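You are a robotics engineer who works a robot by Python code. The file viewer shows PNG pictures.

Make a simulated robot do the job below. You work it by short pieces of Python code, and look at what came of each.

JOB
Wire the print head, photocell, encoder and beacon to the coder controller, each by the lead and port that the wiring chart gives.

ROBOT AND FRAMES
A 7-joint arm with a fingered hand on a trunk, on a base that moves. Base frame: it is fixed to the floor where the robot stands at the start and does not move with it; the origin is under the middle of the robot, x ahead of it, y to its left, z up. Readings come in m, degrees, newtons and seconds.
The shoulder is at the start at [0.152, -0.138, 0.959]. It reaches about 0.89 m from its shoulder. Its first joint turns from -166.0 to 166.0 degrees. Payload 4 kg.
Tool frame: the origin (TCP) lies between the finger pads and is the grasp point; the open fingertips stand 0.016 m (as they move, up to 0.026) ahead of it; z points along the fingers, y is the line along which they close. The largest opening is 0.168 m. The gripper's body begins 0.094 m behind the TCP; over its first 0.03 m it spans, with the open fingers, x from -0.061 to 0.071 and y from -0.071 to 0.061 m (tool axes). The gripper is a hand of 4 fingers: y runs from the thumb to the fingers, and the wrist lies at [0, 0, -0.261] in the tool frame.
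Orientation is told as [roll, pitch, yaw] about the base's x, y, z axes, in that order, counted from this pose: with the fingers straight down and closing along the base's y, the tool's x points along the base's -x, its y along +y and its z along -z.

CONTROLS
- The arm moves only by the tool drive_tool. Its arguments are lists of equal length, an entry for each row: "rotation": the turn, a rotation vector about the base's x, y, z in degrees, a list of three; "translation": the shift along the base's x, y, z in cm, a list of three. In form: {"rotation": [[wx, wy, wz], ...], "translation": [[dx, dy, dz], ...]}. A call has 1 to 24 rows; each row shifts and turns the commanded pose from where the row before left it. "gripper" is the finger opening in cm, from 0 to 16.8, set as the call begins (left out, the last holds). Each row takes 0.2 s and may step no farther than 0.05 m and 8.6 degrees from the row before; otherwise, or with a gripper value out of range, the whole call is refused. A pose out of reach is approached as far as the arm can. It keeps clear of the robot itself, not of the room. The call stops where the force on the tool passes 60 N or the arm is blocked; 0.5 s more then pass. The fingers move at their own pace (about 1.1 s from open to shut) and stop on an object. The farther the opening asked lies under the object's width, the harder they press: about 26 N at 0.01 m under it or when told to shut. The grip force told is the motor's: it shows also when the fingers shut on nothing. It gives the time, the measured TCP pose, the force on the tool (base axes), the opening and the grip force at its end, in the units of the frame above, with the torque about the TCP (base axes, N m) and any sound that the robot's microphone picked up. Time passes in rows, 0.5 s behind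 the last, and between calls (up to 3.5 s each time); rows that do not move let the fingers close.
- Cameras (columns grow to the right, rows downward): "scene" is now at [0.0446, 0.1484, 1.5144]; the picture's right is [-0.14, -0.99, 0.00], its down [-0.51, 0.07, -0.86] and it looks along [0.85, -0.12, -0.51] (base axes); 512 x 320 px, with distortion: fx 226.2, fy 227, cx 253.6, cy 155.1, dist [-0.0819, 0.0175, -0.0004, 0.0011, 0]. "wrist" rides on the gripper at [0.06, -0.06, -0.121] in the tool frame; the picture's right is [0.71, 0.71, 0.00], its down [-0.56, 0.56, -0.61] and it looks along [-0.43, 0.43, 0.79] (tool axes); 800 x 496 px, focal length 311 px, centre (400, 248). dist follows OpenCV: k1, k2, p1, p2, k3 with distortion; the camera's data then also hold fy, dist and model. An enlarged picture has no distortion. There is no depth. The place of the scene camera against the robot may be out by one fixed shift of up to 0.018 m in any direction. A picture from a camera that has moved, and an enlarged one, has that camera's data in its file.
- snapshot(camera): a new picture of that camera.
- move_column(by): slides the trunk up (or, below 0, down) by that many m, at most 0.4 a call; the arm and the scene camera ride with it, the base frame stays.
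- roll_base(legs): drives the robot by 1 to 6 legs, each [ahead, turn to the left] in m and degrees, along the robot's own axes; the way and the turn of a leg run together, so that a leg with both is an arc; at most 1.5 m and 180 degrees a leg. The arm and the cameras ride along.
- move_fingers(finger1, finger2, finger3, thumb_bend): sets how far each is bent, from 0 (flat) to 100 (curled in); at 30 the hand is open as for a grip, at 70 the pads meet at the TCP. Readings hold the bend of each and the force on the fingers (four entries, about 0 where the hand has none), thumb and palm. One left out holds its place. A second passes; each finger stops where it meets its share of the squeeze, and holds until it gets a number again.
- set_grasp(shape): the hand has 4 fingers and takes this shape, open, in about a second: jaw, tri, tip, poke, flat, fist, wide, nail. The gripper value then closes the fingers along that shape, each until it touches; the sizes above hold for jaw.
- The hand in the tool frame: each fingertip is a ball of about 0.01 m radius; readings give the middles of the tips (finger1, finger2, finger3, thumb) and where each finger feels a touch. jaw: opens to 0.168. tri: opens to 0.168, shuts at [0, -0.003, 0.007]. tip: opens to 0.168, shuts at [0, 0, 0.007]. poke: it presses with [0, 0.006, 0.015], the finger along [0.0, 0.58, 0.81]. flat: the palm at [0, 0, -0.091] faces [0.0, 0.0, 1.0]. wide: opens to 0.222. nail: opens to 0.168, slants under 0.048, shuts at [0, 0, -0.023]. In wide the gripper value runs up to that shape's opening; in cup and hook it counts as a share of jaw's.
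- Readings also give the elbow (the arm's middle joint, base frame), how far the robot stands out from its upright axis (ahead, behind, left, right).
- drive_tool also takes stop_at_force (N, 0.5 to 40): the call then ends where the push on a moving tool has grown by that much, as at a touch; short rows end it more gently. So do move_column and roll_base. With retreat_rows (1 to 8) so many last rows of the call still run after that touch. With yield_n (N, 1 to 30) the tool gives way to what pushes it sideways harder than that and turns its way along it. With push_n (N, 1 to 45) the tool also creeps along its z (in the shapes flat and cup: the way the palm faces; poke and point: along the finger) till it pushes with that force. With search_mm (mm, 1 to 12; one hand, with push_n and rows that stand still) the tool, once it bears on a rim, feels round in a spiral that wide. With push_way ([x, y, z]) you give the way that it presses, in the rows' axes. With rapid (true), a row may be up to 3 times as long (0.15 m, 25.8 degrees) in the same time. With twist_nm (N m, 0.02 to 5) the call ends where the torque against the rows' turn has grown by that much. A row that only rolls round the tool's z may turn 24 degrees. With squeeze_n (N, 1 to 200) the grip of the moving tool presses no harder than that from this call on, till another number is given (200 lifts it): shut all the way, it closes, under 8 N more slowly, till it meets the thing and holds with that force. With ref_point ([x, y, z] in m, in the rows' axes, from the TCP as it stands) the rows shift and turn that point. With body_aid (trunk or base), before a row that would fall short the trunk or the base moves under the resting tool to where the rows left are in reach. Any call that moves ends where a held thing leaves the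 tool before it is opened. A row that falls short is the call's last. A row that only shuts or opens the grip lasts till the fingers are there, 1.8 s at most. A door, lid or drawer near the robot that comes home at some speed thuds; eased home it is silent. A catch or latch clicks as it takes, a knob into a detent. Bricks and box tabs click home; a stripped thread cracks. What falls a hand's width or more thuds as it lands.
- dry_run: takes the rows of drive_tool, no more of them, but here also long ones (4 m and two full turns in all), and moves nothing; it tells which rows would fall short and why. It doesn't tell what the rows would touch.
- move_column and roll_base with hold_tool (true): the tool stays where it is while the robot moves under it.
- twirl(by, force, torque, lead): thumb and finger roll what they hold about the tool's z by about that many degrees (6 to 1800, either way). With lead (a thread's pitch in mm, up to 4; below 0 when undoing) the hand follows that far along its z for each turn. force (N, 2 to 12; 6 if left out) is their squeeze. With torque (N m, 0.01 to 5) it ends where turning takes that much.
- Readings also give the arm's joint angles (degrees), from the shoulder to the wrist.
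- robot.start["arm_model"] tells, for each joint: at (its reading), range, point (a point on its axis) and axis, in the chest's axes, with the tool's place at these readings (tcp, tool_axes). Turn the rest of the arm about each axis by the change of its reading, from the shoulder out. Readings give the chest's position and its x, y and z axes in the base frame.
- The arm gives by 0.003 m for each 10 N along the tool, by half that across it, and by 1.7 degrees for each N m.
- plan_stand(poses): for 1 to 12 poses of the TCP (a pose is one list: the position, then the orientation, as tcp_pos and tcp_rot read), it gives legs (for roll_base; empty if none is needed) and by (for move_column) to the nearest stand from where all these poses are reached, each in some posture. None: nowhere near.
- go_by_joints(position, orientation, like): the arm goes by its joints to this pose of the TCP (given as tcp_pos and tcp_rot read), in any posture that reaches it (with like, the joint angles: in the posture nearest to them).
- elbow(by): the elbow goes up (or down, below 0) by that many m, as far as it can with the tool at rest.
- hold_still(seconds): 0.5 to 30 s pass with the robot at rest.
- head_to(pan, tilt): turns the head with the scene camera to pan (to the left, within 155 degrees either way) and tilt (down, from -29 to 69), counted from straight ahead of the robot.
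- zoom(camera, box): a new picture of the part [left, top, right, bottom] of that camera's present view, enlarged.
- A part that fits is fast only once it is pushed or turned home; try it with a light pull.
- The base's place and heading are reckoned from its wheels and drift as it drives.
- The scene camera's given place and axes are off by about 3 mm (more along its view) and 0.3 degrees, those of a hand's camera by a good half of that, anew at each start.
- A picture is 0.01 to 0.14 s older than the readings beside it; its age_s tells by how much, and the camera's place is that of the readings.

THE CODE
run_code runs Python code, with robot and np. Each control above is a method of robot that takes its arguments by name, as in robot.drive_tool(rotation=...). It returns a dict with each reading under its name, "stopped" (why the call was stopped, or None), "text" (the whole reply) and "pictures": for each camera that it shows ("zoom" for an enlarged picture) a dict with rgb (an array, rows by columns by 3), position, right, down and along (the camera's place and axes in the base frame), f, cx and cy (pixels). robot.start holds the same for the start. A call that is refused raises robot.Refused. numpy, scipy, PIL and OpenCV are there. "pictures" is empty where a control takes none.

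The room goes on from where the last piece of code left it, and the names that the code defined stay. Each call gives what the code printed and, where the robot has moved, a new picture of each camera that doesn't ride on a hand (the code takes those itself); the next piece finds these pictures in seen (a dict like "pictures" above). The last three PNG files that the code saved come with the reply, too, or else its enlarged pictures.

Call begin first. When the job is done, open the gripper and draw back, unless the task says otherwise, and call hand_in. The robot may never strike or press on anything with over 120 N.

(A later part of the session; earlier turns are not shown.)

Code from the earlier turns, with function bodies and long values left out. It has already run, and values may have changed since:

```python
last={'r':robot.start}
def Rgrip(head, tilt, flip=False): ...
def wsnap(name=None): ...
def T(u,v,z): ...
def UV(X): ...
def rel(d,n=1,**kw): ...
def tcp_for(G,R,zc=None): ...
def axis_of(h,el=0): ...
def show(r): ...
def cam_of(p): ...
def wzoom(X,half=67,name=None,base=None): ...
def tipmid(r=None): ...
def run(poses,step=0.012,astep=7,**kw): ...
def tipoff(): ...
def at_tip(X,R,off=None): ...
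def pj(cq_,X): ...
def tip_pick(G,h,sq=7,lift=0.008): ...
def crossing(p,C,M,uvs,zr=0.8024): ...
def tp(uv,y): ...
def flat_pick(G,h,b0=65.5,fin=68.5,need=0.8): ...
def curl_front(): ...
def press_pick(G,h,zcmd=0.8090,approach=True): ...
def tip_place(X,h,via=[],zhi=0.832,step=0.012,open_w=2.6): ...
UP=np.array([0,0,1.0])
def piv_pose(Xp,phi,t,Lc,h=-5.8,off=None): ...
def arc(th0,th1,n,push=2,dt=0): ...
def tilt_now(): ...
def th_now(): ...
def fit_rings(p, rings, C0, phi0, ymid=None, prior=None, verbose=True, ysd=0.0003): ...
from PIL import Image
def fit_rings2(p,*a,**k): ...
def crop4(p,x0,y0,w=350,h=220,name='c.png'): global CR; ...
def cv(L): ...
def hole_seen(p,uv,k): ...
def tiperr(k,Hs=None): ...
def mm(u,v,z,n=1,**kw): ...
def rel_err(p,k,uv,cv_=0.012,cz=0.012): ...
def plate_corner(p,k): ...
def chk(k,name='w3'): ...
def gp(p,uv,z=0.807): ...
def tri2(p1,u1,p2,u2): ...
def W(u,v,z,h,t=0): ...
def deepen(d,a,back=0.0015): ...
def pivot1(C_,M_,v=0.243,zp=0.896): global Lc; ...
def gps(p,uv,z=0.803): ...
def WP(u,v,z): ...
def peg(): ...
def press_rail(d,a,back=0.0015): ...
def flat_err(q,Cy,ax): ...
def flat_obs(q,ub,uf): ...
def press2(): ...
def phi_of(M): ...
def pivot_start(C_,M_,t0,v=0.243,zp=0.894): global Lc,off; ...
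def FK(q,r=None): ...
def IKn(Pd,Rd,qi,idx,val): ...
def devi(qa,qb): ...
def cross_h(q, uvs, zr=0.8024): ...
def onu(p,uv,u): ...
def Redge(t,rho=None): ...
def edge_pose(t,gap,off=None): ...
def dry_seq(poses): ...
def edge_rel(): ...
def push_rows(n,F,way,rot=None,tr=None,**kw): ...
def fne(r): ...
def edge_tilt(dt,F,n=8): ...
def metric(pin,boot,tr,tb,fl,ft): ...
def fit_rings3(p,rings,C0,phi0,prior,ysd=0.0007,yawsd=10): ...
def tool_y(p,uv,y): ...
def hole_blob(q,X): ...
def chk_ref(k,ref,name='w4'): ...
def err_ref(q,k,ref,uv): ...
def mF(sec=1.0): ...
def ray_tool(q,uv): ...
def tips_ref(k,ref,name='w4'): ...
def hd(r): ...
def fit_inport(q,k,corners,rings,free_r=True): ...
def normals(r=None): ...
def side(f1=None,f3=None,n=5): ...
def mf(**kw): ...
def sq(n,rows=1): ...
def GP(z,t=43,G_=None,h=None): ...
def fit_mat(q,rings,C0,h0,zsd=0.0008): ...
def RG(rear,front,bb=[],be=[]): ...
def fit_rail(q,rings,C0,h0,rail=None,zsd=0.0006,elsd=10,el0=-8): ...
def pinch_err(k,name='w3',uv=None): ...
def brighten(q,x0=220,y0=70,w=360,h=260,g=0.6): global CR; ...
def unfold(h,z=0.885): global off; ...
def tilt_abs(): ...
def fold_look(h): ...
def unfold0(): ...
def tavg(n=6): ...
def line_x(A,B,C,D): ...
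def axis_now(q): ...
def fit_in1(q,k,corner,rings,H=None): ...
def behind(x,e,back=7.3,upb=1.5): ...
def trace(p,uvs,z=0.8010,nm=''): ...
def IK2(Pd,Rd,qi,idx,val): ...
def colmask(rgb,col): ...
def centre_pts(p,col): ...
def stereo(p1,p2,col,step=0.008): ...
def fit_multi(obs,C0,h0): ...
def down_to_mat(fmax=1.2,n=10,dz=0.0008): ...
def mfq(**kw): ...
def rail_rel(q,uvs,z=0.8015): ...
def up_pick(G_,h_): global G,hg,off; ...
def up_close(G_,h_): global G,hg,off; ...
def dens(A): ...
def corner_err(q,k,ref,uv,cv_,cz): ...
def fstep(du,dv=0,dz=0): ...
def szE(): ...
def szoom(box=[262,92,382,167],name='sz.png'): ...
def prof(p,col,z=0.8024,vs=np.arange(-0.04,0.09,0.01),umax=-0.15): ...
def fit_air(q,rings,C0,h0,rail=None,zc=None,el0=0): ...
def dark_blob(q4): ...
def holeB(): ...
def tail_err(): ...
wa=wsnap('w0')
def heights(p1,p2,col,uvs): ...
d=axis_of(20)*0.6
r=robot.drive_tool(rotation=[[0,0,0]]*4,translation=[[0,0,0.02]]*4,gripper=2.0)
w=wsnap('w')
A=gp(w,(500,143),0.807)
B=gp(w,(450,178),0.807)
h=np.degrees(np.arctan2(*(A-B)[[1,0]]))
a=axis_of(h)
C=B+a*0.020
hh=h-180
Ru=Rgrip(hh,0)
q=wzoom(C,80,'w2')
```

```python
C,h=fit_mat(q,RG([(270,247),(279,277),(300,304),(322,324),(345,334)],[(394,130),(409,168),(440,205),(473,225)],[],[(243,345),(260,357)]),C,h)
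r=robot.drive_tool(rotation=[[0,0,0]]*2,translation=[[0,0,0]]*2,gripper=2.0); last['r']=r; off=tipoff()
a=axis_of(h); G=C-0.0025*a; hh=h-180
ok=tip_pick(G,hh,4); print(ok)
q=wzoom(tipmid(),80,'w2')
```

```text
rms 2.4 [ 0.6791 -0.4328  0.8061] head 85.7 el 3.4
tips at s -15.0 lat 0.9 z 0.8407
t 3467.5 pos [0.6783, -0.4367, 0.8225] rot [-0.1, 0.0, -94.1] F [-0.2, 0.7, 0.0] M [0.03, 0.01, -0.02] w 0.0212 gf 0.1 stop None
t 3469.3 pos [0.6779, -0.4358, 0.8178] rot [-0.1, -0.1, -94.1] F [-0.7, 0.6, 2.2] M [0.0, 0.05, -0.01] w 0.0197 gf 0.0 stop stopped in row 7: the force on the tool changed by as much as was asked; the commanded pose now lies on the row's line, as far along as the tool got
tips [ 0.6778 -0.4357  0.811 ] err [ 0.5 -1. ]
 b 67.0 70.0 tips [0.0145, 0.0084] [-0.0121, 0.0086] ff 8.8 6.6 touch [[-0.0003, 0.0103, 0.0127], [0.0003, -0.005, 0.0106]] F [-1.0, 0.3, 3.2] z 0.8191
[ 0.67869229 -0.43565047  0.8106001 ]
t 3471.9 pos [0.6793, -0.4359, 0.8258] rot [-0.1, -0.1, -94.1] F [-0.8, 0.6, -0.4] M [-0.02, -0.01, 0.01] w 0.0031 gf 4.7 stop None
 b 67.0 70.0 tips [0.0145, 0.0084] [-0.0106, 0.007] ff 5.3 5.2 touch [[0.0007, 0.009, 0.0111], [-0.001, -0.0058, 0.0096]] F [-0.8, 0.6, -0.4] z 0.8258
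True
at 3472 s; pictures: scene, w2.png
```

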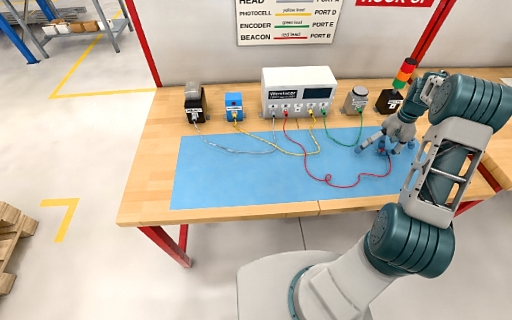

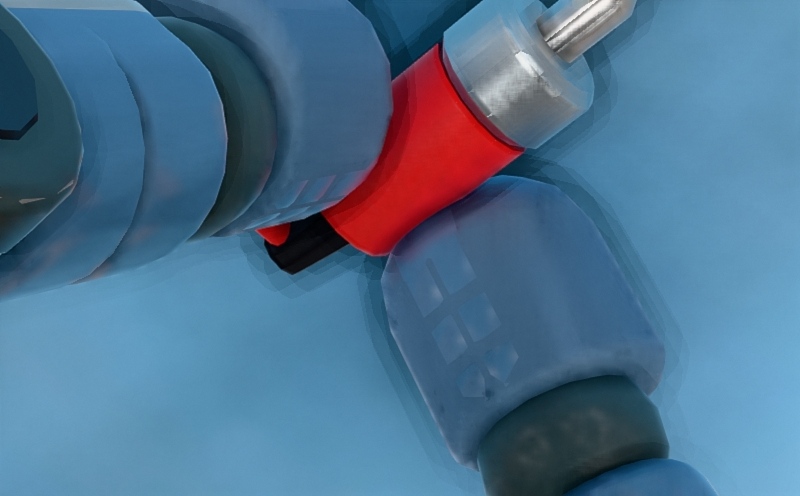

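```python
off=tipoff()
run([W(-0.21,-0.29,0.830,-100),W(-0.225,-0.25,0.832,-150),W(-0.235,-0.2,0.832,-190),W(-0.235,-0.13,0.832,-195)],step=0.008,astep=6); show(last['r']); print(last['r']['joint angles'])
last['r']=robot.hold_still(seconds=0.5); w=wsnap('w'); sz=szoom([290,102,450,202])
```

```text
b 67.0 70.0 tips [0.0145, 0.0084] [-0.0106, 0.007] ff 5.1 5.2 touch [[-0.0004, 0.0084, 0.0114], [0.0, -0.0055, 0.0095]] F [-0.6, -0.4, -0.2] z 0.8392
[44.9, -28.9, 15.0, 121.3, 0.3, 43.4, 83.9]
at 3479 s; pictures: scene, w.png, sz.png
```

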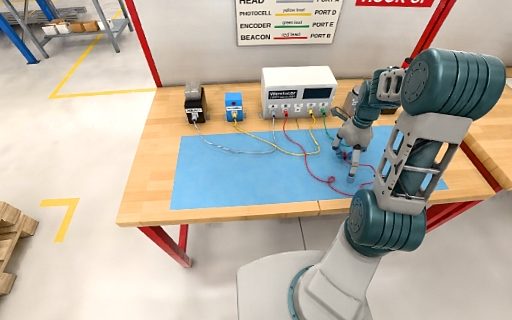

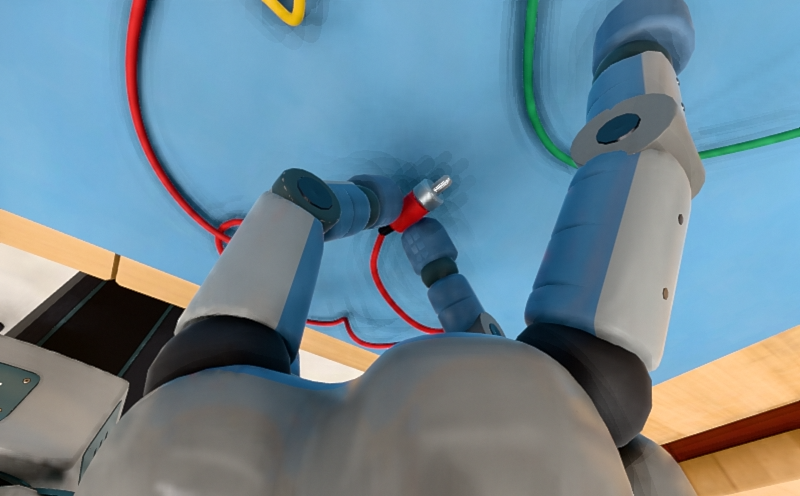

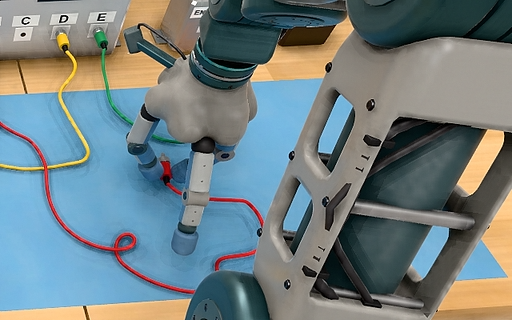

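```python
run([W(-0.225,-0.18,0.830,-197),W(-0.195,-0.205,0.828,-198)],step=0.008,astep=6); show(last['r']); print(last['r']['joint angles'])
last['r']=robot.hold_still(seconds=0.5); w=wsnap('w'); sz=szoom([290,102,450,202])
```

```text
b 67.0 70.0 tips [0.0145, 0.0084] [-0.0106, 0.007] ff 5.1 5.2 touch [[0.0004, 0.0091, 0.0109], [0.0, -0.0057, 0.0104]] F [-0.4, 0.5, 0.1] z 0.8356
[46.3, -21.5, 27.0, 103.7, 0.0, 49.5, 78.3]
at 3482 s; pictures: scene, w.png, sz.png
```

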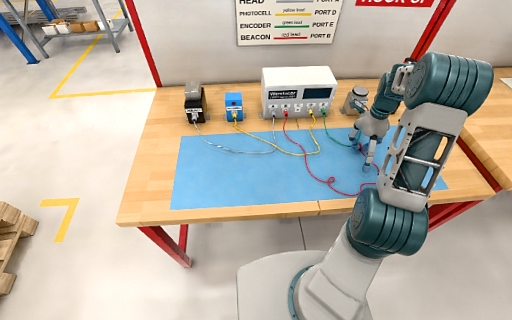

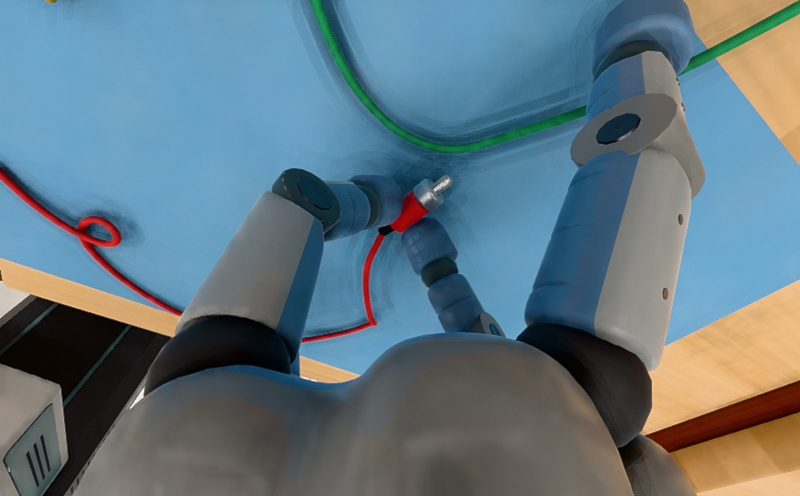

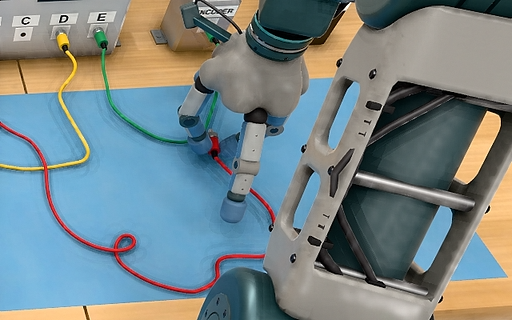

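```python
A=centre_pts(w,'g'); X=np.array([UV(gp(w,uv,0.8025)) for uv in A]); X=X[X[:,0]<-0.125]
for v in np.arange(-0.17,-0.235,-0.005):
    k=np.abs(X[:,1]-v)<0.005
    if k.sum()>3:
        p=np.polyfit(X[k,1]-v,X[k,0],1); print(round(v,3),round(p[1],4),'base heading %.0f'%(np.degrees(np.arctan2(1,p[0]))-5.8))
heights(wa,w,'g',[(545,70),(535,85),(528,100),(525,115),(525,130),(532,155),(542,180)])
```

```text
-0.17 -0.1653 base heading 72
-0.175 -0.1664 base heading 76
-0.18 -0.1669 base heading 80
-0.185 -0.167 base heading 87
-0.19 -0.1666 base heading 90
-0.195 -0.1659 base heading 94
-0.2 -0.1648 base heading 99
-0.205 -0.163 base heading 107
-0.21 -0.1605 base heading 115
-0.215 -0.157 base heading 122
-0.22 -0.1525 base heading 131
-0.225 -0.1469 base heading 135
-0.23 -0.1407 base heading 136
[545.  70.] [-0.1666 -0.1828  0.8045] 0.2
[535.  85.] [-0.1658 -0.1917  0.8045] 0.4
[528. 100.] [-0.1637 -0.2001  0.8055] 0.2
[524. 115.] [-0.1598 -0.2079  0.8065] 0.6
[525. 130.] [-0.1541 -0.2143  0.81  ] 0.4
[532. 155.] [-0.1406 -0.2235  0.815 ] 0.8
[542. 180.] [-0.1252 -0.2321  0.821 ] 0.6
at 3482 s; pictures: none, as the robot has not moved
```

```python
Xr=T(-0.1565,-0.211,0.8035)
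a=axis_of(-200); Xg=Xr+0.002*a; Ru=Rgrip(-200,0); off=tipoff()
run([(at_tip([Xg[0],Xg[1],0.828],Ru,off),Ru),(at_tip([Xg[0],Xg[1],0.8225],Ru,off),Ru)],step=0.005); show(last['r']); print(last['r']['finger forces'],tipmid(),Xg)
last['r']=robot.hold_still(seconds=0.5); w=wsnap('w'); q=wzoom(tipmid(),90,'w2')
```

```text
b 67.0 70.0 tips [0.0145, 0.0084] [-0.0106, 0.007] ff 5.2 5.2 touch [[-0.0002, 0.0084, 0.01], [-0.0001, -0.0052, 0.0096]] F [-0.7, 0.6, -0.5] z 0.8297
[0.1, 5.2, 0.0, 0.0, 5.2, 0.0] [ 0.73521789 -0.35344066  0.82199776] [ 0.73604257 -0.35368653  0.8035    ]
at 3485 s; pictures: scene, w.png, w2.png
```

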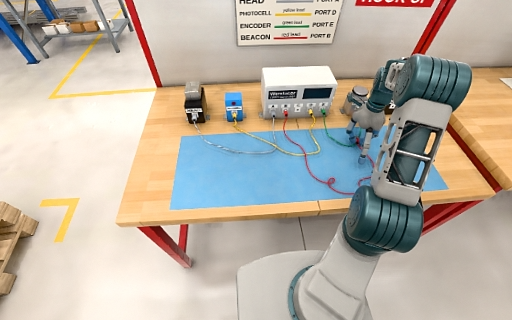

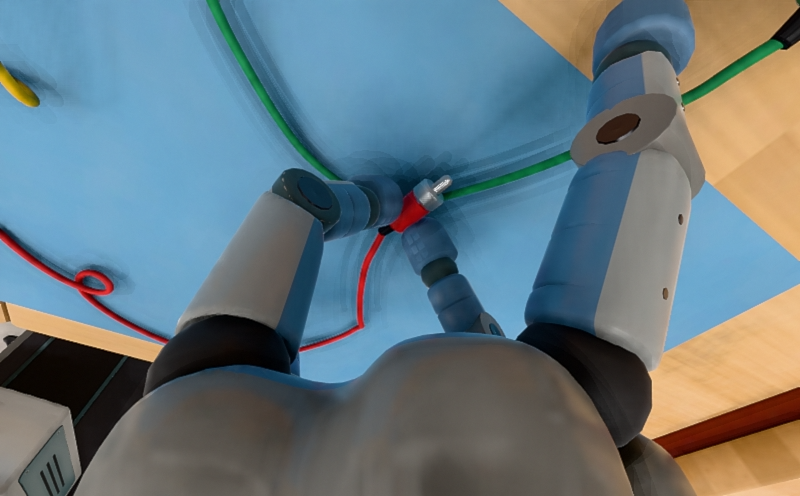

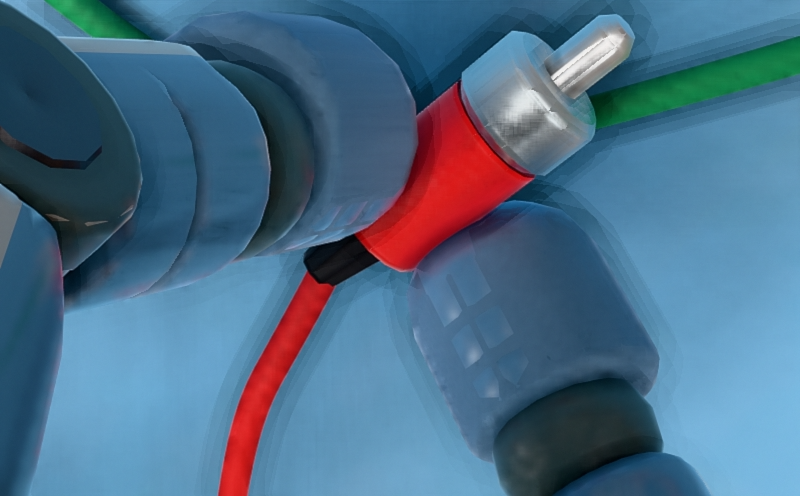

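```python
GR=np.array([[-0.1632,-0.1601,0.8085],[-0.1652,-0.1668,0.8065],[-0.1666,-0.1754,0.8045],[-0.1669,-0.183,0.8028],[-0.1660,-0.1917,0.8024],[-0.1637,-0.2001,0.8030],[-0.1596,-0.2079,0.8042],[-0.1534,-0.2143,0.8065],[-0.139,-0.224,0.8105],[-0.1235,-0.2325,0.817],[-0.1055,-0.2417,0.822]])
from scipy.interpolate import CubicSpline
sl=np.r_[0,np.cumsum(np.linalg.norm(np.diff(GR,axis=0),axis=1))]; GRs=CubicSpline(sl,GR)(np.linspace(0,sl[-1],200)); GRw=np.array([T(*p) for p in GRs])
def overlay(p,P3,name='o.png',sc=1):
    im=np.ascontiguousarray(p['rgb'].astype(np.uint8)).copy()
    for u_,v_ in pj(cam_of(p),P3):
        if 1<u_<im.shape[1]-2 and 1<v_<im.shape[0]-2: im[int(v_)-1:int(v_)+1,int(u_)-1:int(u_)+1]=(255,255,0)
    Image.fromarray(im).save(name)
overlay(w,GRw,'o1.png'); overlay(q,GRw,'o2.png')
C,h,el=fit_air(q,RG([(358,235),(372,253),(390,267),(408,271)],[(459,82),(470,118),(500,155),(534,176)],[],[(305,258),(313,277),(333,285)]),tipmid()-UP*0.004,-20)
def cross_curve(C,h,P3):
    a=axis_of(h); b=np.cross(UP,a); lat=(P3-C)@b; i=np.argmin(np.abs(lat)+1e3*(np.abs((P3-C)@a)>0.035)); t=P3[min(i+8,len(P3)-1)]-P3[max(i-8,0)]
    print('crosses at s %.1f angle %.0f z %.4f'%((P3[i]-C)@a*1e3,np.degrees(np.arccos(abs(t[:2]@a[:2])/np.linalg.norm(t[:2]))),P3[i,2]))
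cross_curve(C,h,GRw)
```

```text
rms 4.5 [ 0.7384 -0.357   0.8149] head -22.4 el -3.5 tips s -3.7 lat 0.8 up 6.6
crosses at s 2.3 angle 24 z 0.8065
at 3485 s; pictures: o1.png, o2.png
```

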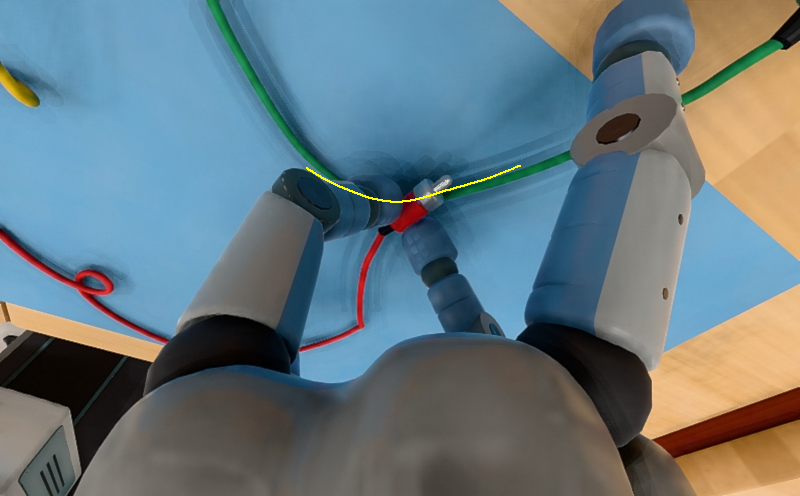

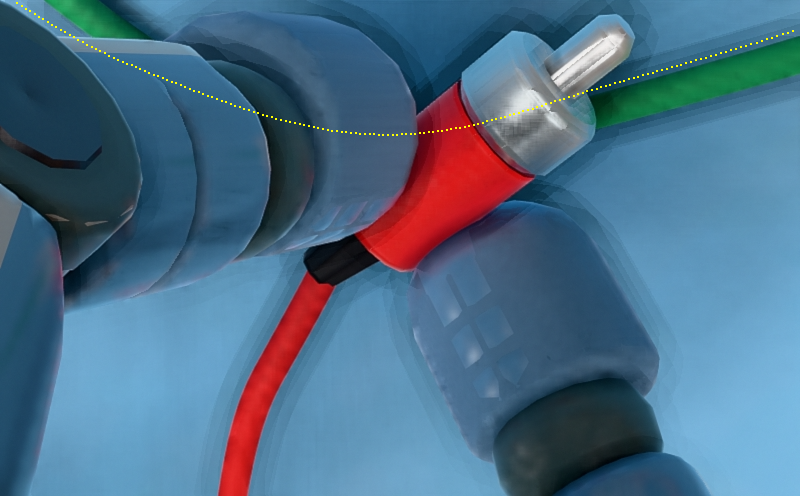

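```python
tr_=np.array([[-0.1653,-0.17,0.805],[-0.1669,-0.18,0.8033],[-0.1666,-0.19,0.8022],[-0.1648,-0.2,0.802],[-0.1605,-0.21,0.8028],[-0.1525,-0.22,0.8045],[-0.1407,-0.23,0.8075]])
cam0=np.array([-0.124,-0.159,0.956]); GR=np.array([cam0+(np.r_[p[:2],0.8025]-cam0)*(p[2]-cam0[2])/(0.8025-cam0[2]) for p in tr_])
sl=np.r_[0,np.cumsum(np.linalg.norm(np.diff(GR,axis=0),axis=1))]; GRs=CubicSpline(sl,GR,bc_type='natural')(np.linspace(-0.012,sl[-1]+0.012,200)); GRw=np.array([T(*p) for p in GRs])
overlay(q,GRw,'o2.png'); cross_curve(C,h,GRw); print(UV(C))
```

```text
crosses at s -2.8 angle 35 z 0.8032
[-0.15571835 -0.21351786  0.81493937]
at 3485 s; pictures: o2.png
```

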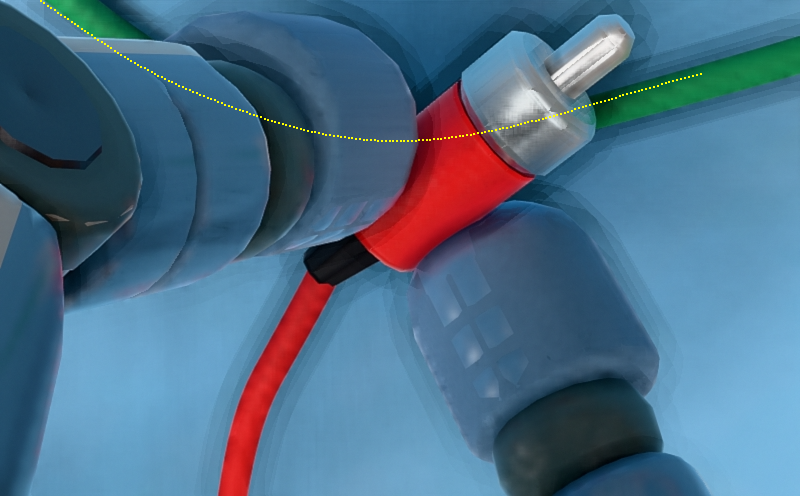

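```python
P0,R0_=q['tcp']; CT=R0_.T@(C-P0); hoff=h-(-200)
a=axis_of(h); tm=P0+R0_@tipoff(); Ru=Rgrip(-196.5,0)
tgt=tm-a*0.003+np.cross(UP,a)*0.0005
run([(at_tip(tgt,Ru,tipoff()),Ru)],step=0.002); last['r']=robot.hold_still(seconds=0.5)
q=wzoom(tipmid(),90,'w2'); P1,R1=q['tcp']; cross_curve(P1+R1@CT,-196.5+hoff,GRw); overlay(q,GRw,'o2.png')
rel([0,0,-0.009],11,stop_at_force=0.9); show(last['r']); print(tipmid(),last['r']['finger forces'])
q=wzoom(tipmid(),90,'w1'); P1,R1=q['tcp']; cross_curve(P1+R1@CT,-196.5+hoff,GRw)
```

```text
crosses at s -2.4 angle 41 z 0.8030
t 3488.7 pos [0.7361, -0.3517, 0.8228] rot [-0.2, 0.2, 163.4] F [0.3, 1.0, 0.1] M [-0.01, 0.02, 0.01] w 0.0031 gf 4.1 stop stopped in row 11: the force on the tool changed by as much as was asked; the commanded pose now lies on the row's line, as far along as the tool got
 b 67.0 70.0 tips [0.0145, 0.0084] [-0.0106, 0.007] ff 5.4 5.6 touch [[0.0005, 0.0088, 0.0116], [-0.0001, -0.0045, 0.0101]] F [0.3, 1.0, 0.1] z 0.8228
[ 0.73538471 -0.35349351  0.81509259] [0.0, 5.4, 0.0, 0.0, 5.6, 0.0]
crosses at s -1.2 angle 39 z 0.8031
at 3489 s; pictures: scene, w2.png, o2.png, w1.png
```

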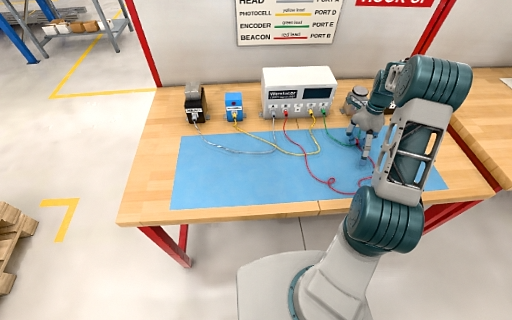

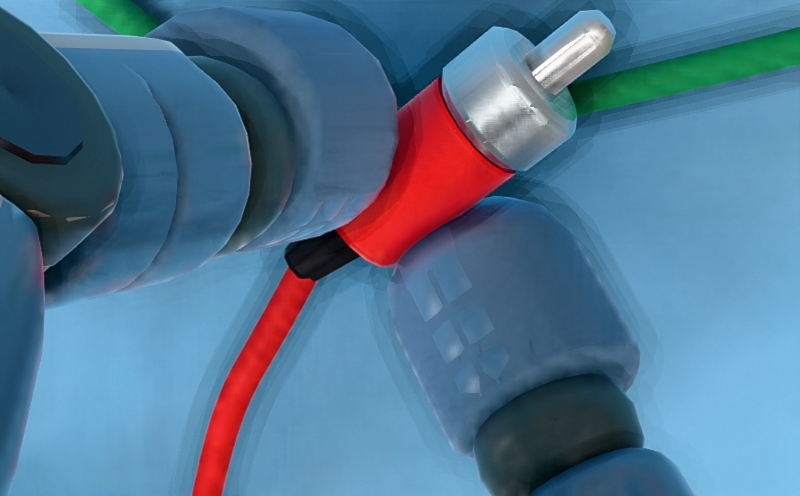

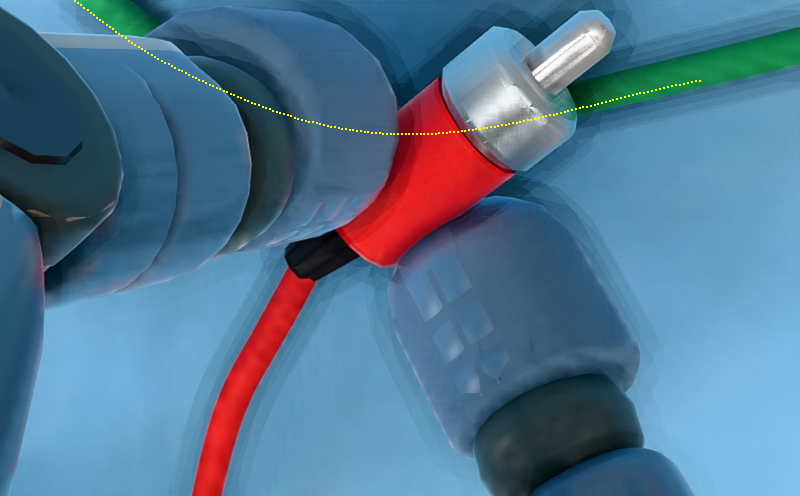

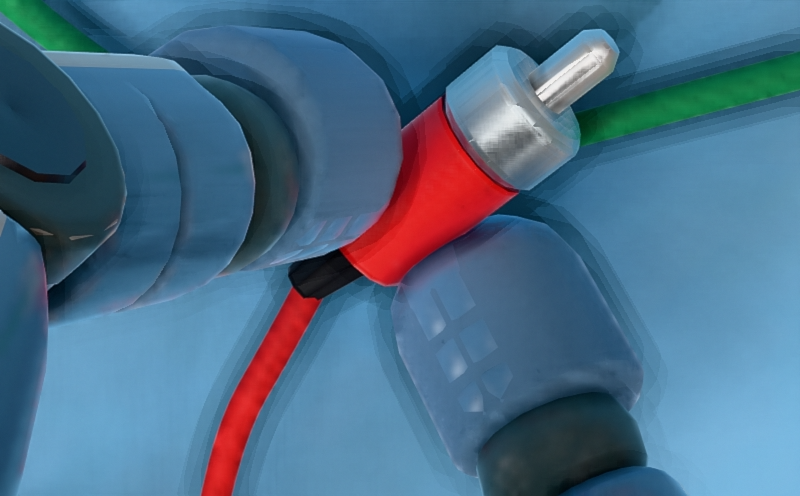

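```python
r=robot.drive_tool(rotation=[[0,0,0]]*4,translation=[[0,0,0]]*4,squeeze_n=1); last['r']=r; show(r)
sq(200); mfq(finger2=66.8,thumb_bend=67.8); last['r']=robot.hold_still(seconds=1.0)
q=wzoom(tipmid(),90,'w1')
```

```text
b 67.0 70.0 tips [0.0164, 0.0074] [-0.0121, 0.0077] ff 3.4 4.2 touch [[-0.0002, 0.0088, 0.0113], [-0.0003, -0.0045, 0.0107]] F [0.4, 0.6, 1.1] z 0.8231
 b 66.0 67.0 tips [0.0179, 0.0065] [-0.0155, 0.0075] ff 0.1 0.0 touch [] F [0.1, 0.6, 0.1] z 0.8226
at 3493 s; pictures: scene, w1.png
```

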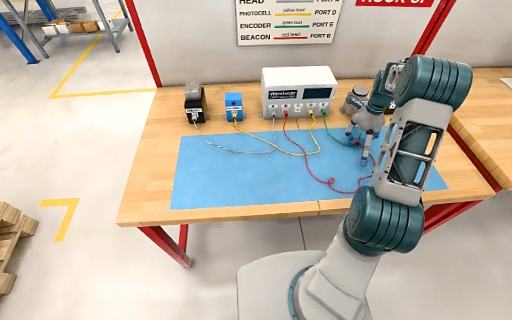

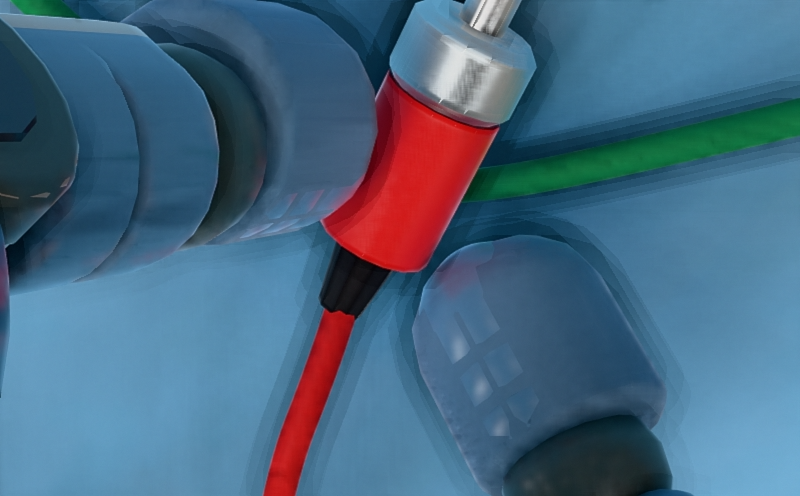

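```python
mfq(finger2=66,thumb_bend=66.4); mfq(finger2=63,thumb_bend=63)
q=wzoom(tipmid()+0.006*axis_of(0),100,'w1'); w=wsnap('w')
```

```text
b 66.0 66.0 tips [0.0179, 0.0065] [-0.0179, 0.0071] ff 0.0 0.0 touch [] F [-0.2, 0.1, -0.4] z 0.8226
 b 63.0 63.0 tips [0.024, 0.0068] [-0.024, 0.0072] ff 0.0 0.0 touch [] F [1.0, 0.1, 0.8] z 0.8226
at 3494 s; pictures: scene, w1.png, w.png
```

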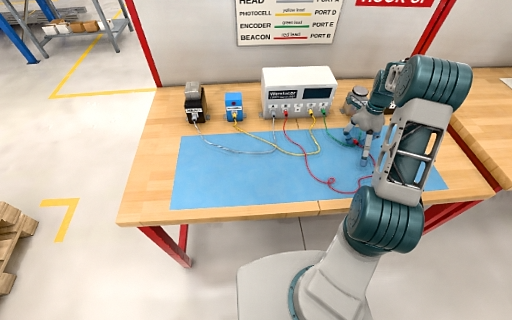

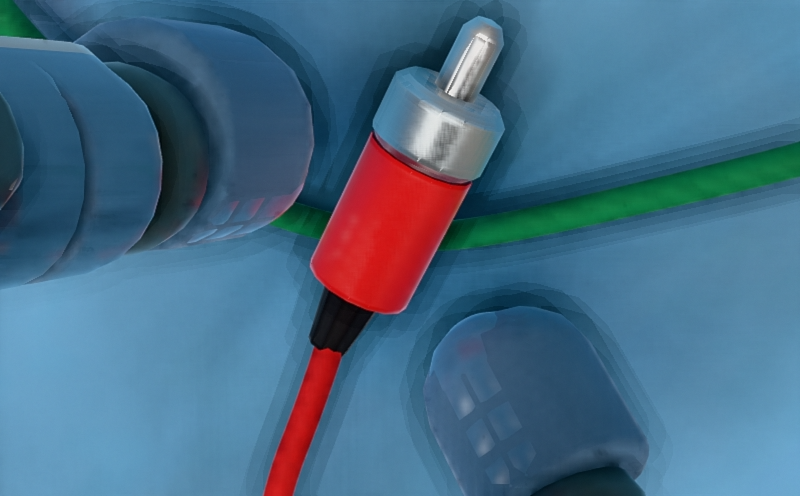

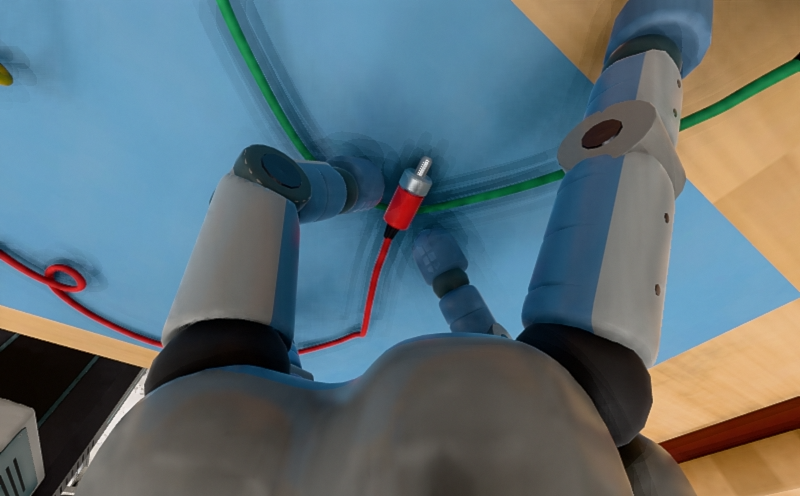

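```python
rg=RG([(311,263),(322,284),(347,302),(378,312),(402,311)],[(373,133),(390,155),(425,175),(470,183)],[],[(311,338),(322,349),(343,353)])
C,h,el=fit_rail(q,rg,C,3,rail=[(315,222),(455,234)]); print(UV(C))
a=axis_of(h); b=np.cross(UP,a)
for uv in [(285,214),(315,222),(455,234),(520,224),(600,208),(700,183)]:
    X=gp(q,uv,0.8025)-C; print(uv,'s %.1f lat %.1f'%(X@a*1e3,X@b*1e3))
for uv in [(308,155),(285,125),(255,75)]:
    X=gp(w,uv,0.8035)-C; print(uv,'s %.1f lat %.1f'%(X@a*1e3,X@b*1e3))
```

```text
rms 3.4 [ 0.7389 -0.3526  0.8096] head 2.7 el -10.4
tips s -5.2 lat 0.4 up 5.6
rail crosses at s -5.4 angle 70, axis z there 0.8106
[-0.15573029 -0.20910689  0.80962528]
(285, 214) s -8.4 lat 11.3
(315, 222) s -7.8 lat 7.1
(455, 234) s -1.3 lat -10.8
(520, 224) s 3.9 lat -18.0
(600, 208) s 10.7 lat -26.4
(700, 183) s 19.6 lat -36.2
(308, 155) s 3.0 lat 52.1
(285, 125) s 12.2 lat 65.2
(255, 75) s 26.8 lat 80.8
at 3494 s; pictures: none, as the robot has not moved
```

```python
Cr,hr,elr=C.copy(),h,el
RAIL=[gp(q,uv,0.8025) for uv in [(700,183),(600,208),(520,224),(455,234),(315,222),(285,214)]]+[gp(w,uv,0.8045) for uv in [(308,155),(285,125)]]
print(last['r']['bend'])
mfq(finger2=65,thumb_bend=65)
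down_to_mat(n=6); print(last['r']['bend'])
r=robot.drive_tool(rotation=[[0,0,0]]*2,translation=[[0,0,0.06],[0,0,0]]); last['r']=r; show(r); print(tipmid())
q=wzoom(tipmid()+0.006*axis_of(0),100,'w1')
```

```text
[14.0, 63.0, 14.0, 63.0]
 b 65.0 65.0 tips [0.02, 0.0066] [-0.0205, 0.0066] ff 0.0 0.0 touch [] F [0.5, 0.2, 0.4] z 0.8226
z 0.8117 [0.0, 0.6, 0.1, 0.1, 0.6, 0.1] [None, [-0.0028, 0.0206, 0.0181], None, [-0.0032, -0.0209, 0.0177]]
[14.0, 65.0, 14.0, 65.0]
 b 65.0 65.0 tips [0.02, 0.0066] [-0.0205, 0.0066] ff 0.2 0.2 touch [] F [0.6, 0.8, 1.3] z 0.8184
[ 0.735393   -0.35198487  0.81180084]
at 3500 s; pictures: scene, w1.png
```

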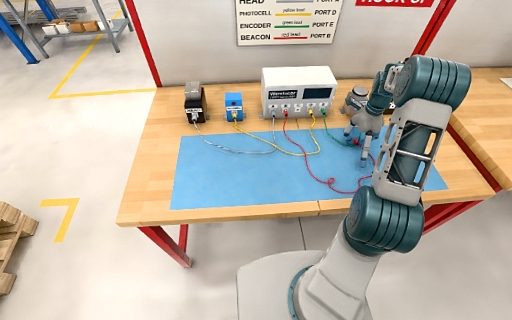

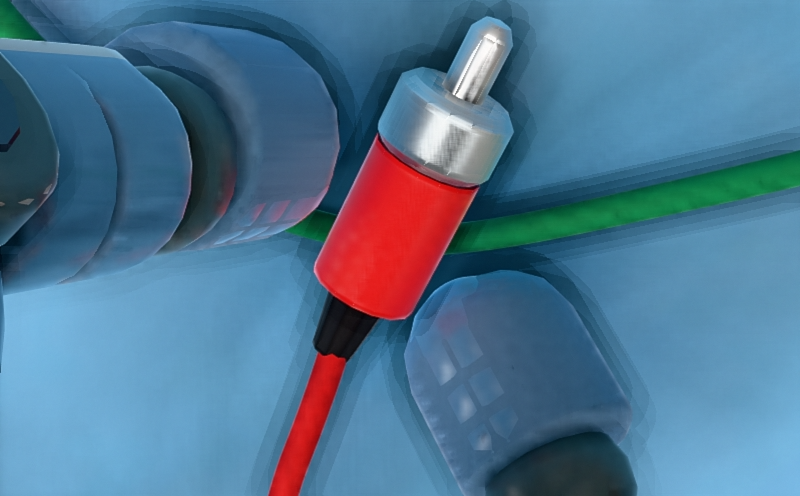

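```python
d=axis_of(-5)*0.22+UP*0.10
r=robot.drive_tool(rotation=[[0,0,2],[0,0,1],[0,0,0]],translation=[d.tolist(),[0,0,0],[0,0,0]]); last['r']=r; show(r); print(tipmid())
sq(7); mfq(finger2=66.5,thumb_bend=66.8); mfq(finger2=72,thumb_bend=68.3); mfq(finger2=72)
q=wzoom(tipmid()+0.006*axis_of(0),100,'w1')
```

```text
b 65.0 65.0 tips [0.02, 0.0066] [-0.0205, 0.0066] ff 0.0 0.0 touch [] F [-0.2, -0.7, 0.6] z 0.8187
[ 0.73827617 -0.35165026  0.81210158]
 b 66.0 66.0 tips [0.0184, 0.007] [-0.0175, 0.0075] ff 0.1 0.1 touch [] F [0.6, 0.3, 0.6] z 0.8185
 b 66.0 68.0 tips [0.0183, 0.0089] [-0.0119, 0.0058] ff 2.7 1.9 touch [[-0.0013, 0.0114, 0.0105], [0.0006, -0.0051, 0.0069]] F [0.7, 0.1, -0.3] z 0.8188
 b 67.0 68.0 tips [0.0162, 0.008] [-0.014, 0.006] ff 2.8 2.7 touch [[-0.0001, 0.0073, 0.0076], [0.0004, -0.0058, 0.0077]] F [-0.3, 0.5, -0.2] z 0.8185
at 3504 s; pictures: scene, w1.png
```

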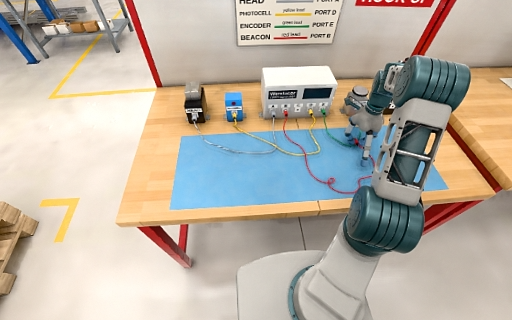

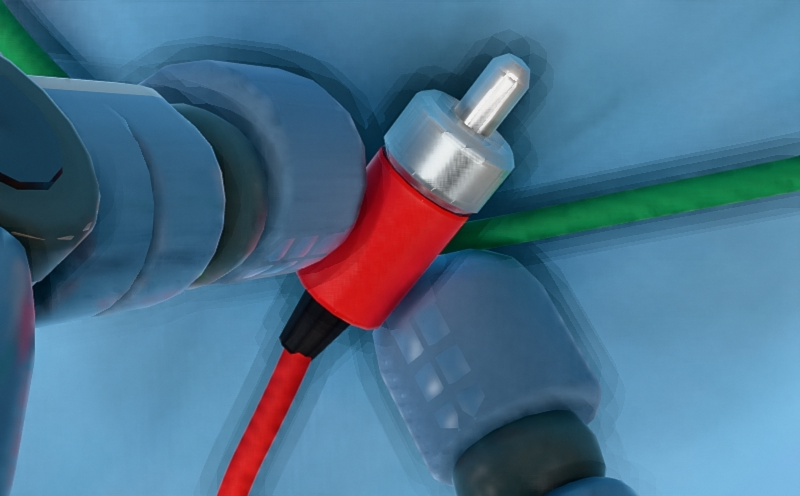

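```python
sq(9); mfq(finger2=72)
rel([0,0,0.007],3); show(last['r'])
last['r']=robot.hold_still(seconds=0.5)
q=wzoom(tipmid()+0.002*axis_of(0),100,'w1')
```

```text
b 66.0 68.0 tips [0.0157, 0.0086] [-0.0124, 0.0065] ff 4.7 4.0 touch [[-0.0018, 0.0102, 0.008], [0.001, -0.0047, 0.0065]] F [0.2, 0.4, -0.2] z 0.8187
t 3506.3 pos [0.7391, -0.3519, 0.8259] rot [-0.3, 0.1, 166.2] F [0.5, 0.2, -0.7] M [-0.01, -0.01, 0.02] w 0.0983 gf 3.7 stop None
 b 66.0 67.0 tips [0.0172, 0.0079] [-0.0121, 0.0063] ff 3.6 3.6 touch [[-0.0008, 0.0094, 0.0078], [0.0012, -0.005, 0.0073]] F [0.5, 0.2, -0.7] z 0.8259
at 3507 s; pictures: scene, w1.png
```

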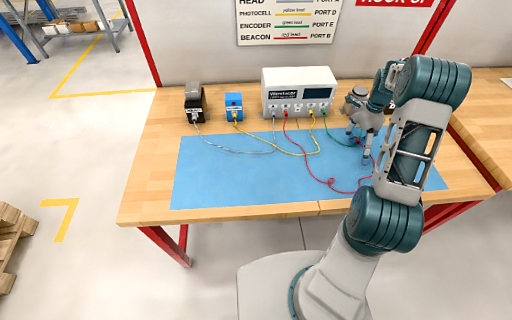

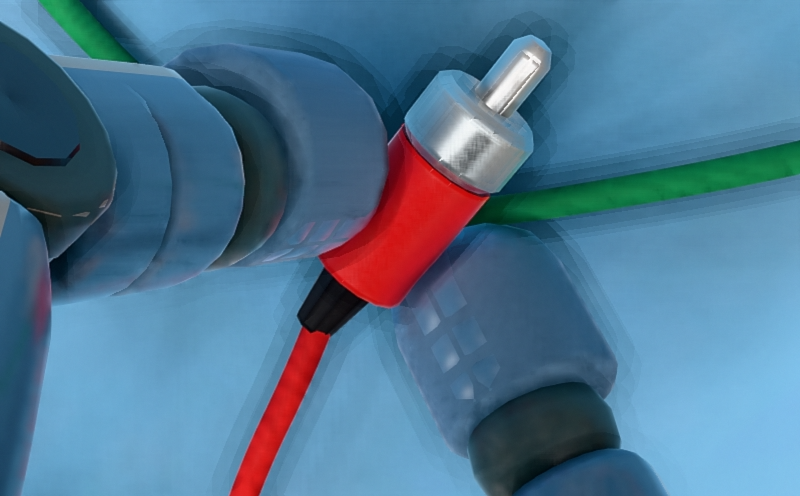

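```python
C,h,el=fit_air(q,RG([(320,257),(335,278),(362,299),(392,307)],[(404,124),(417,151),(450,178),(490,196)],[],[(298,317),(308,329),(330,335)]),tipmid()-UP*0.001,-3,zc=tipmid()[2]-0.0015,el0=-8)
P0,R0_=q['tcp']; CT=R0_.T@(C-P0); hand=np.degrees(np.arctan2(-R0_[1,0],-R0_[0,0])); hoff=h-hand; print(hand,hoff)
def place_C(Cw,hp):
    R=Rgrip(hp-hoff,0); return (np.array(Cw)-R@CT,R)
run([place_C(T(-0.175,-0.2,0.821),3),place_C(T(-0.205,-0.203,0.821),8)],step=0.005,astep=4); show(last['r'])
last['r']=robot.hold_still(seconds=0.5); w=wsnap('w'); q=wzoom(T(-0.168,-0.196,0.802),110,'w1')
A=centre_pts(q,'g'); X=np.array([UV(gp(q,uv,0.8023)) for uv in A]); X=X[X[:,0]<-0.125]
for v in np.arange(-0.17,-0.225,-0.005):
    k=np.abs(X[:,1]-v)<0.006
    if k.sum()>3:
        p=np.polyfit(X[k,1]-v,X[k,0],1); print(round(v,3),round(p[1],4),'base heading %.0f'%(np.degrees(np.arctan2(1,p[0]))-5.8))
```

```text
rms 3.9 [ 0.7399 -0.3556  0.8152] head -6.3 el -10.6 tips s -1.9 lat 0.5 up 3.8
166.17539978580044 -172.47654667647163
 b 66.0 67.0 tips [0.0172, 0.0079] [-0.0121, 0.0063] ff 3.5 3.5 touch [[-0.0005, 0.0095, 0.008], [0.0011, -0.0046, 0.0071]] F [1.2, 0.7, 0.0] z 0.8323
-0.17 -0.1637 base heading 64
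-0.175 -0.1653 base heading 69
-0.18 -0.1664 base heading 73
-0.185 -0.1672 base heading 79
-0.19 -0.1673 base heading 86
-0.195 -0.167 base heading 91
-0.2 -0.1663 base heading 94
-0.205 -0.1651 base heading 99
-0.21 -0.1635 base heading 106
-0.215 -0.161 base heading 115
-0.22 -0.1575 base heading 123
at 3510 s; pictures: scene, w.png, w1.png
```

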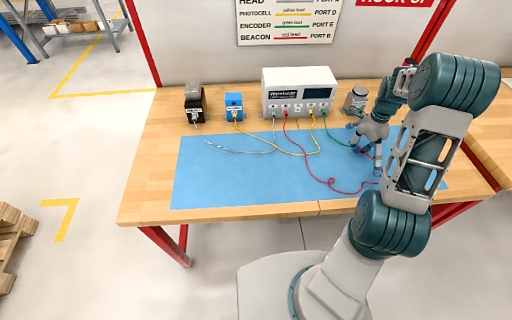

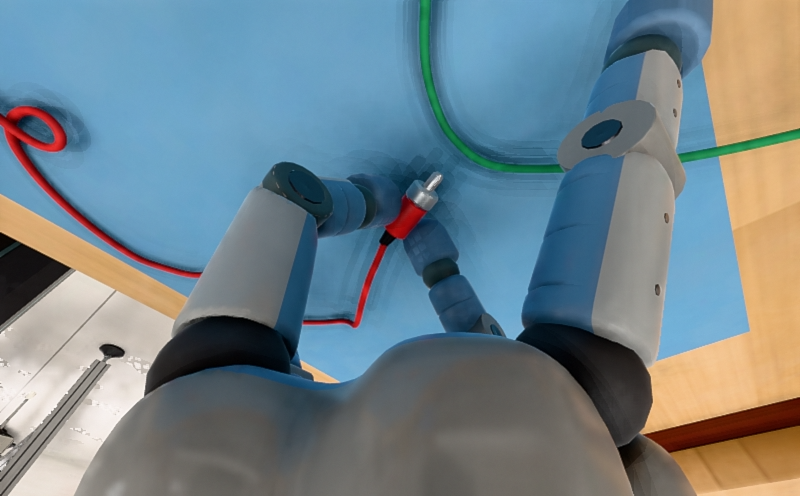

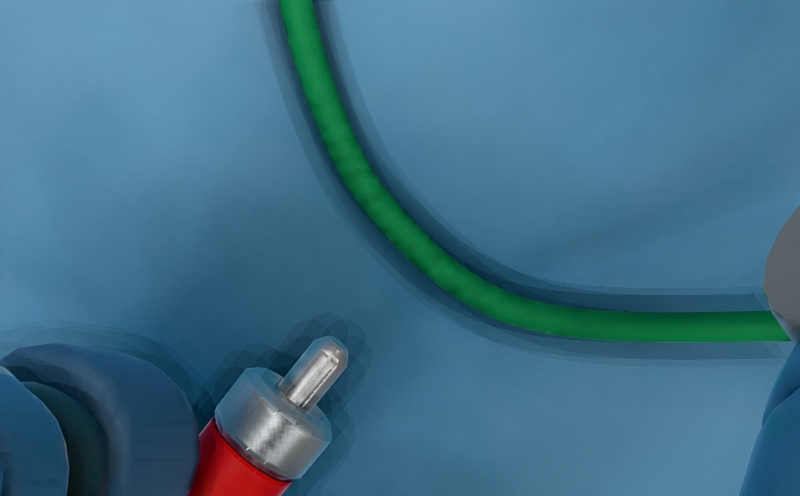

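```python
k=np.argsort(X[:,1]); Xs=X[k]; vs=np.linspace(-0.222,-0.168,120); pc=np.polyfit(Xs[(Xs[:,1]>-0.225)&(Xs[:,1]<-0.165),1],Xs[(Xs[:,1]>-0.225)&(Xs[:,1]<-0.165),0],4)
GRw=np.array([T(np.polyval(pc,v),v,0.8023) for v in vs])
Xr=T(np.polyval(pc,-0.203),-0.203,0.8023); a=axis_of(9); Cg=Xr-0.0015*a
run([place_C(np.r_[Cg[:2],0.821],9),place_C(np.r_[Cg[:2],0.8165],9)],step=0.004,astep=4); show(last['r'])
last['r']=robot.hold_still(seconds=0.5); q=wzoom(tipmid(),100,'w1'); overlay(q,GRw,'o2.png')
P1,R1=q['tcp']; cross_curve(P1+R1@CT,9,GRw)
```

```text
b 66.0 67.0 tips [0.0168, 0.0089] [-0.0121, 0.0063] ff 3.5 3.5 touch [[-0.0007, 0.0087, 0.0071], [0.0005, -0.0045, 0.007]] F [0.3, 0.7, -0.4] z 0.8274
crosses at s -1.3 angle 88 z 0.8023
at 3513 s; pictures: scene, w1.png, o2.png
```

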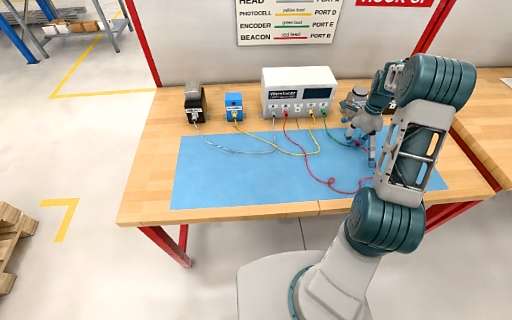

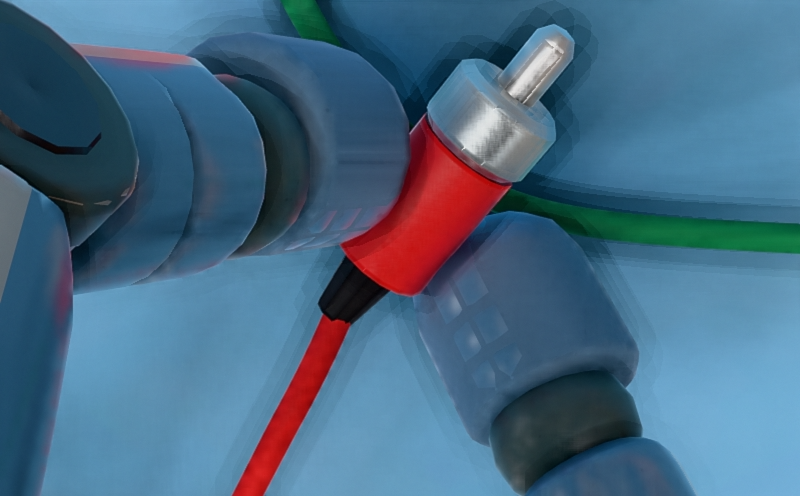

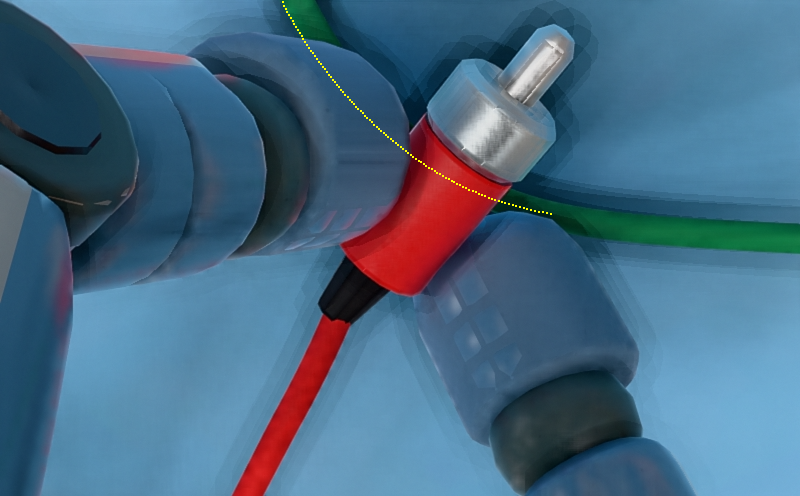

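```python
P_,R_=q['tcp']
run([(P_-a*0.0022,R_)],step=0.002)
rel([0,0,-0.008],10,stop_at_force=0.9); show(last['r']); print(tipmid(),last['r']['finger forces'])
q=wzoom(tipmid(),100,'w0'); P1,R1=q['tcp']; cross_curve(P1+R1@CT,9,GRw); overlay(q,GRw,'o2.png')
```

```text
t 3516.2 pos [0.7264, -0.3415, 0.819] rot [-0.1, 0.0, -178.3] F [-0.2, -0.4, -0.7] M [-0.05, 0.0, 0.02] w 0.0983 gf 3.3 stop None
 b 66.0 67.0 tips [0.0168, 0.0089] [-0.0121, 0.0063] ff 3.6 3.5 touch [[-0.001, 0.0083, 0.0074], [0.0009, -0.0052, 0.0069]] F [-0.2, -0.4, -0.7] z 0.819
[ 0.72646932 -0.3438357   0.81139591] [0.0, 3.6, 0.1, 0.1, 3.5, 0.0]
crosses at s 0.9 angle 87 z 0.8023
at 3516 s; pictures: scene, w0.png, o2.png
```

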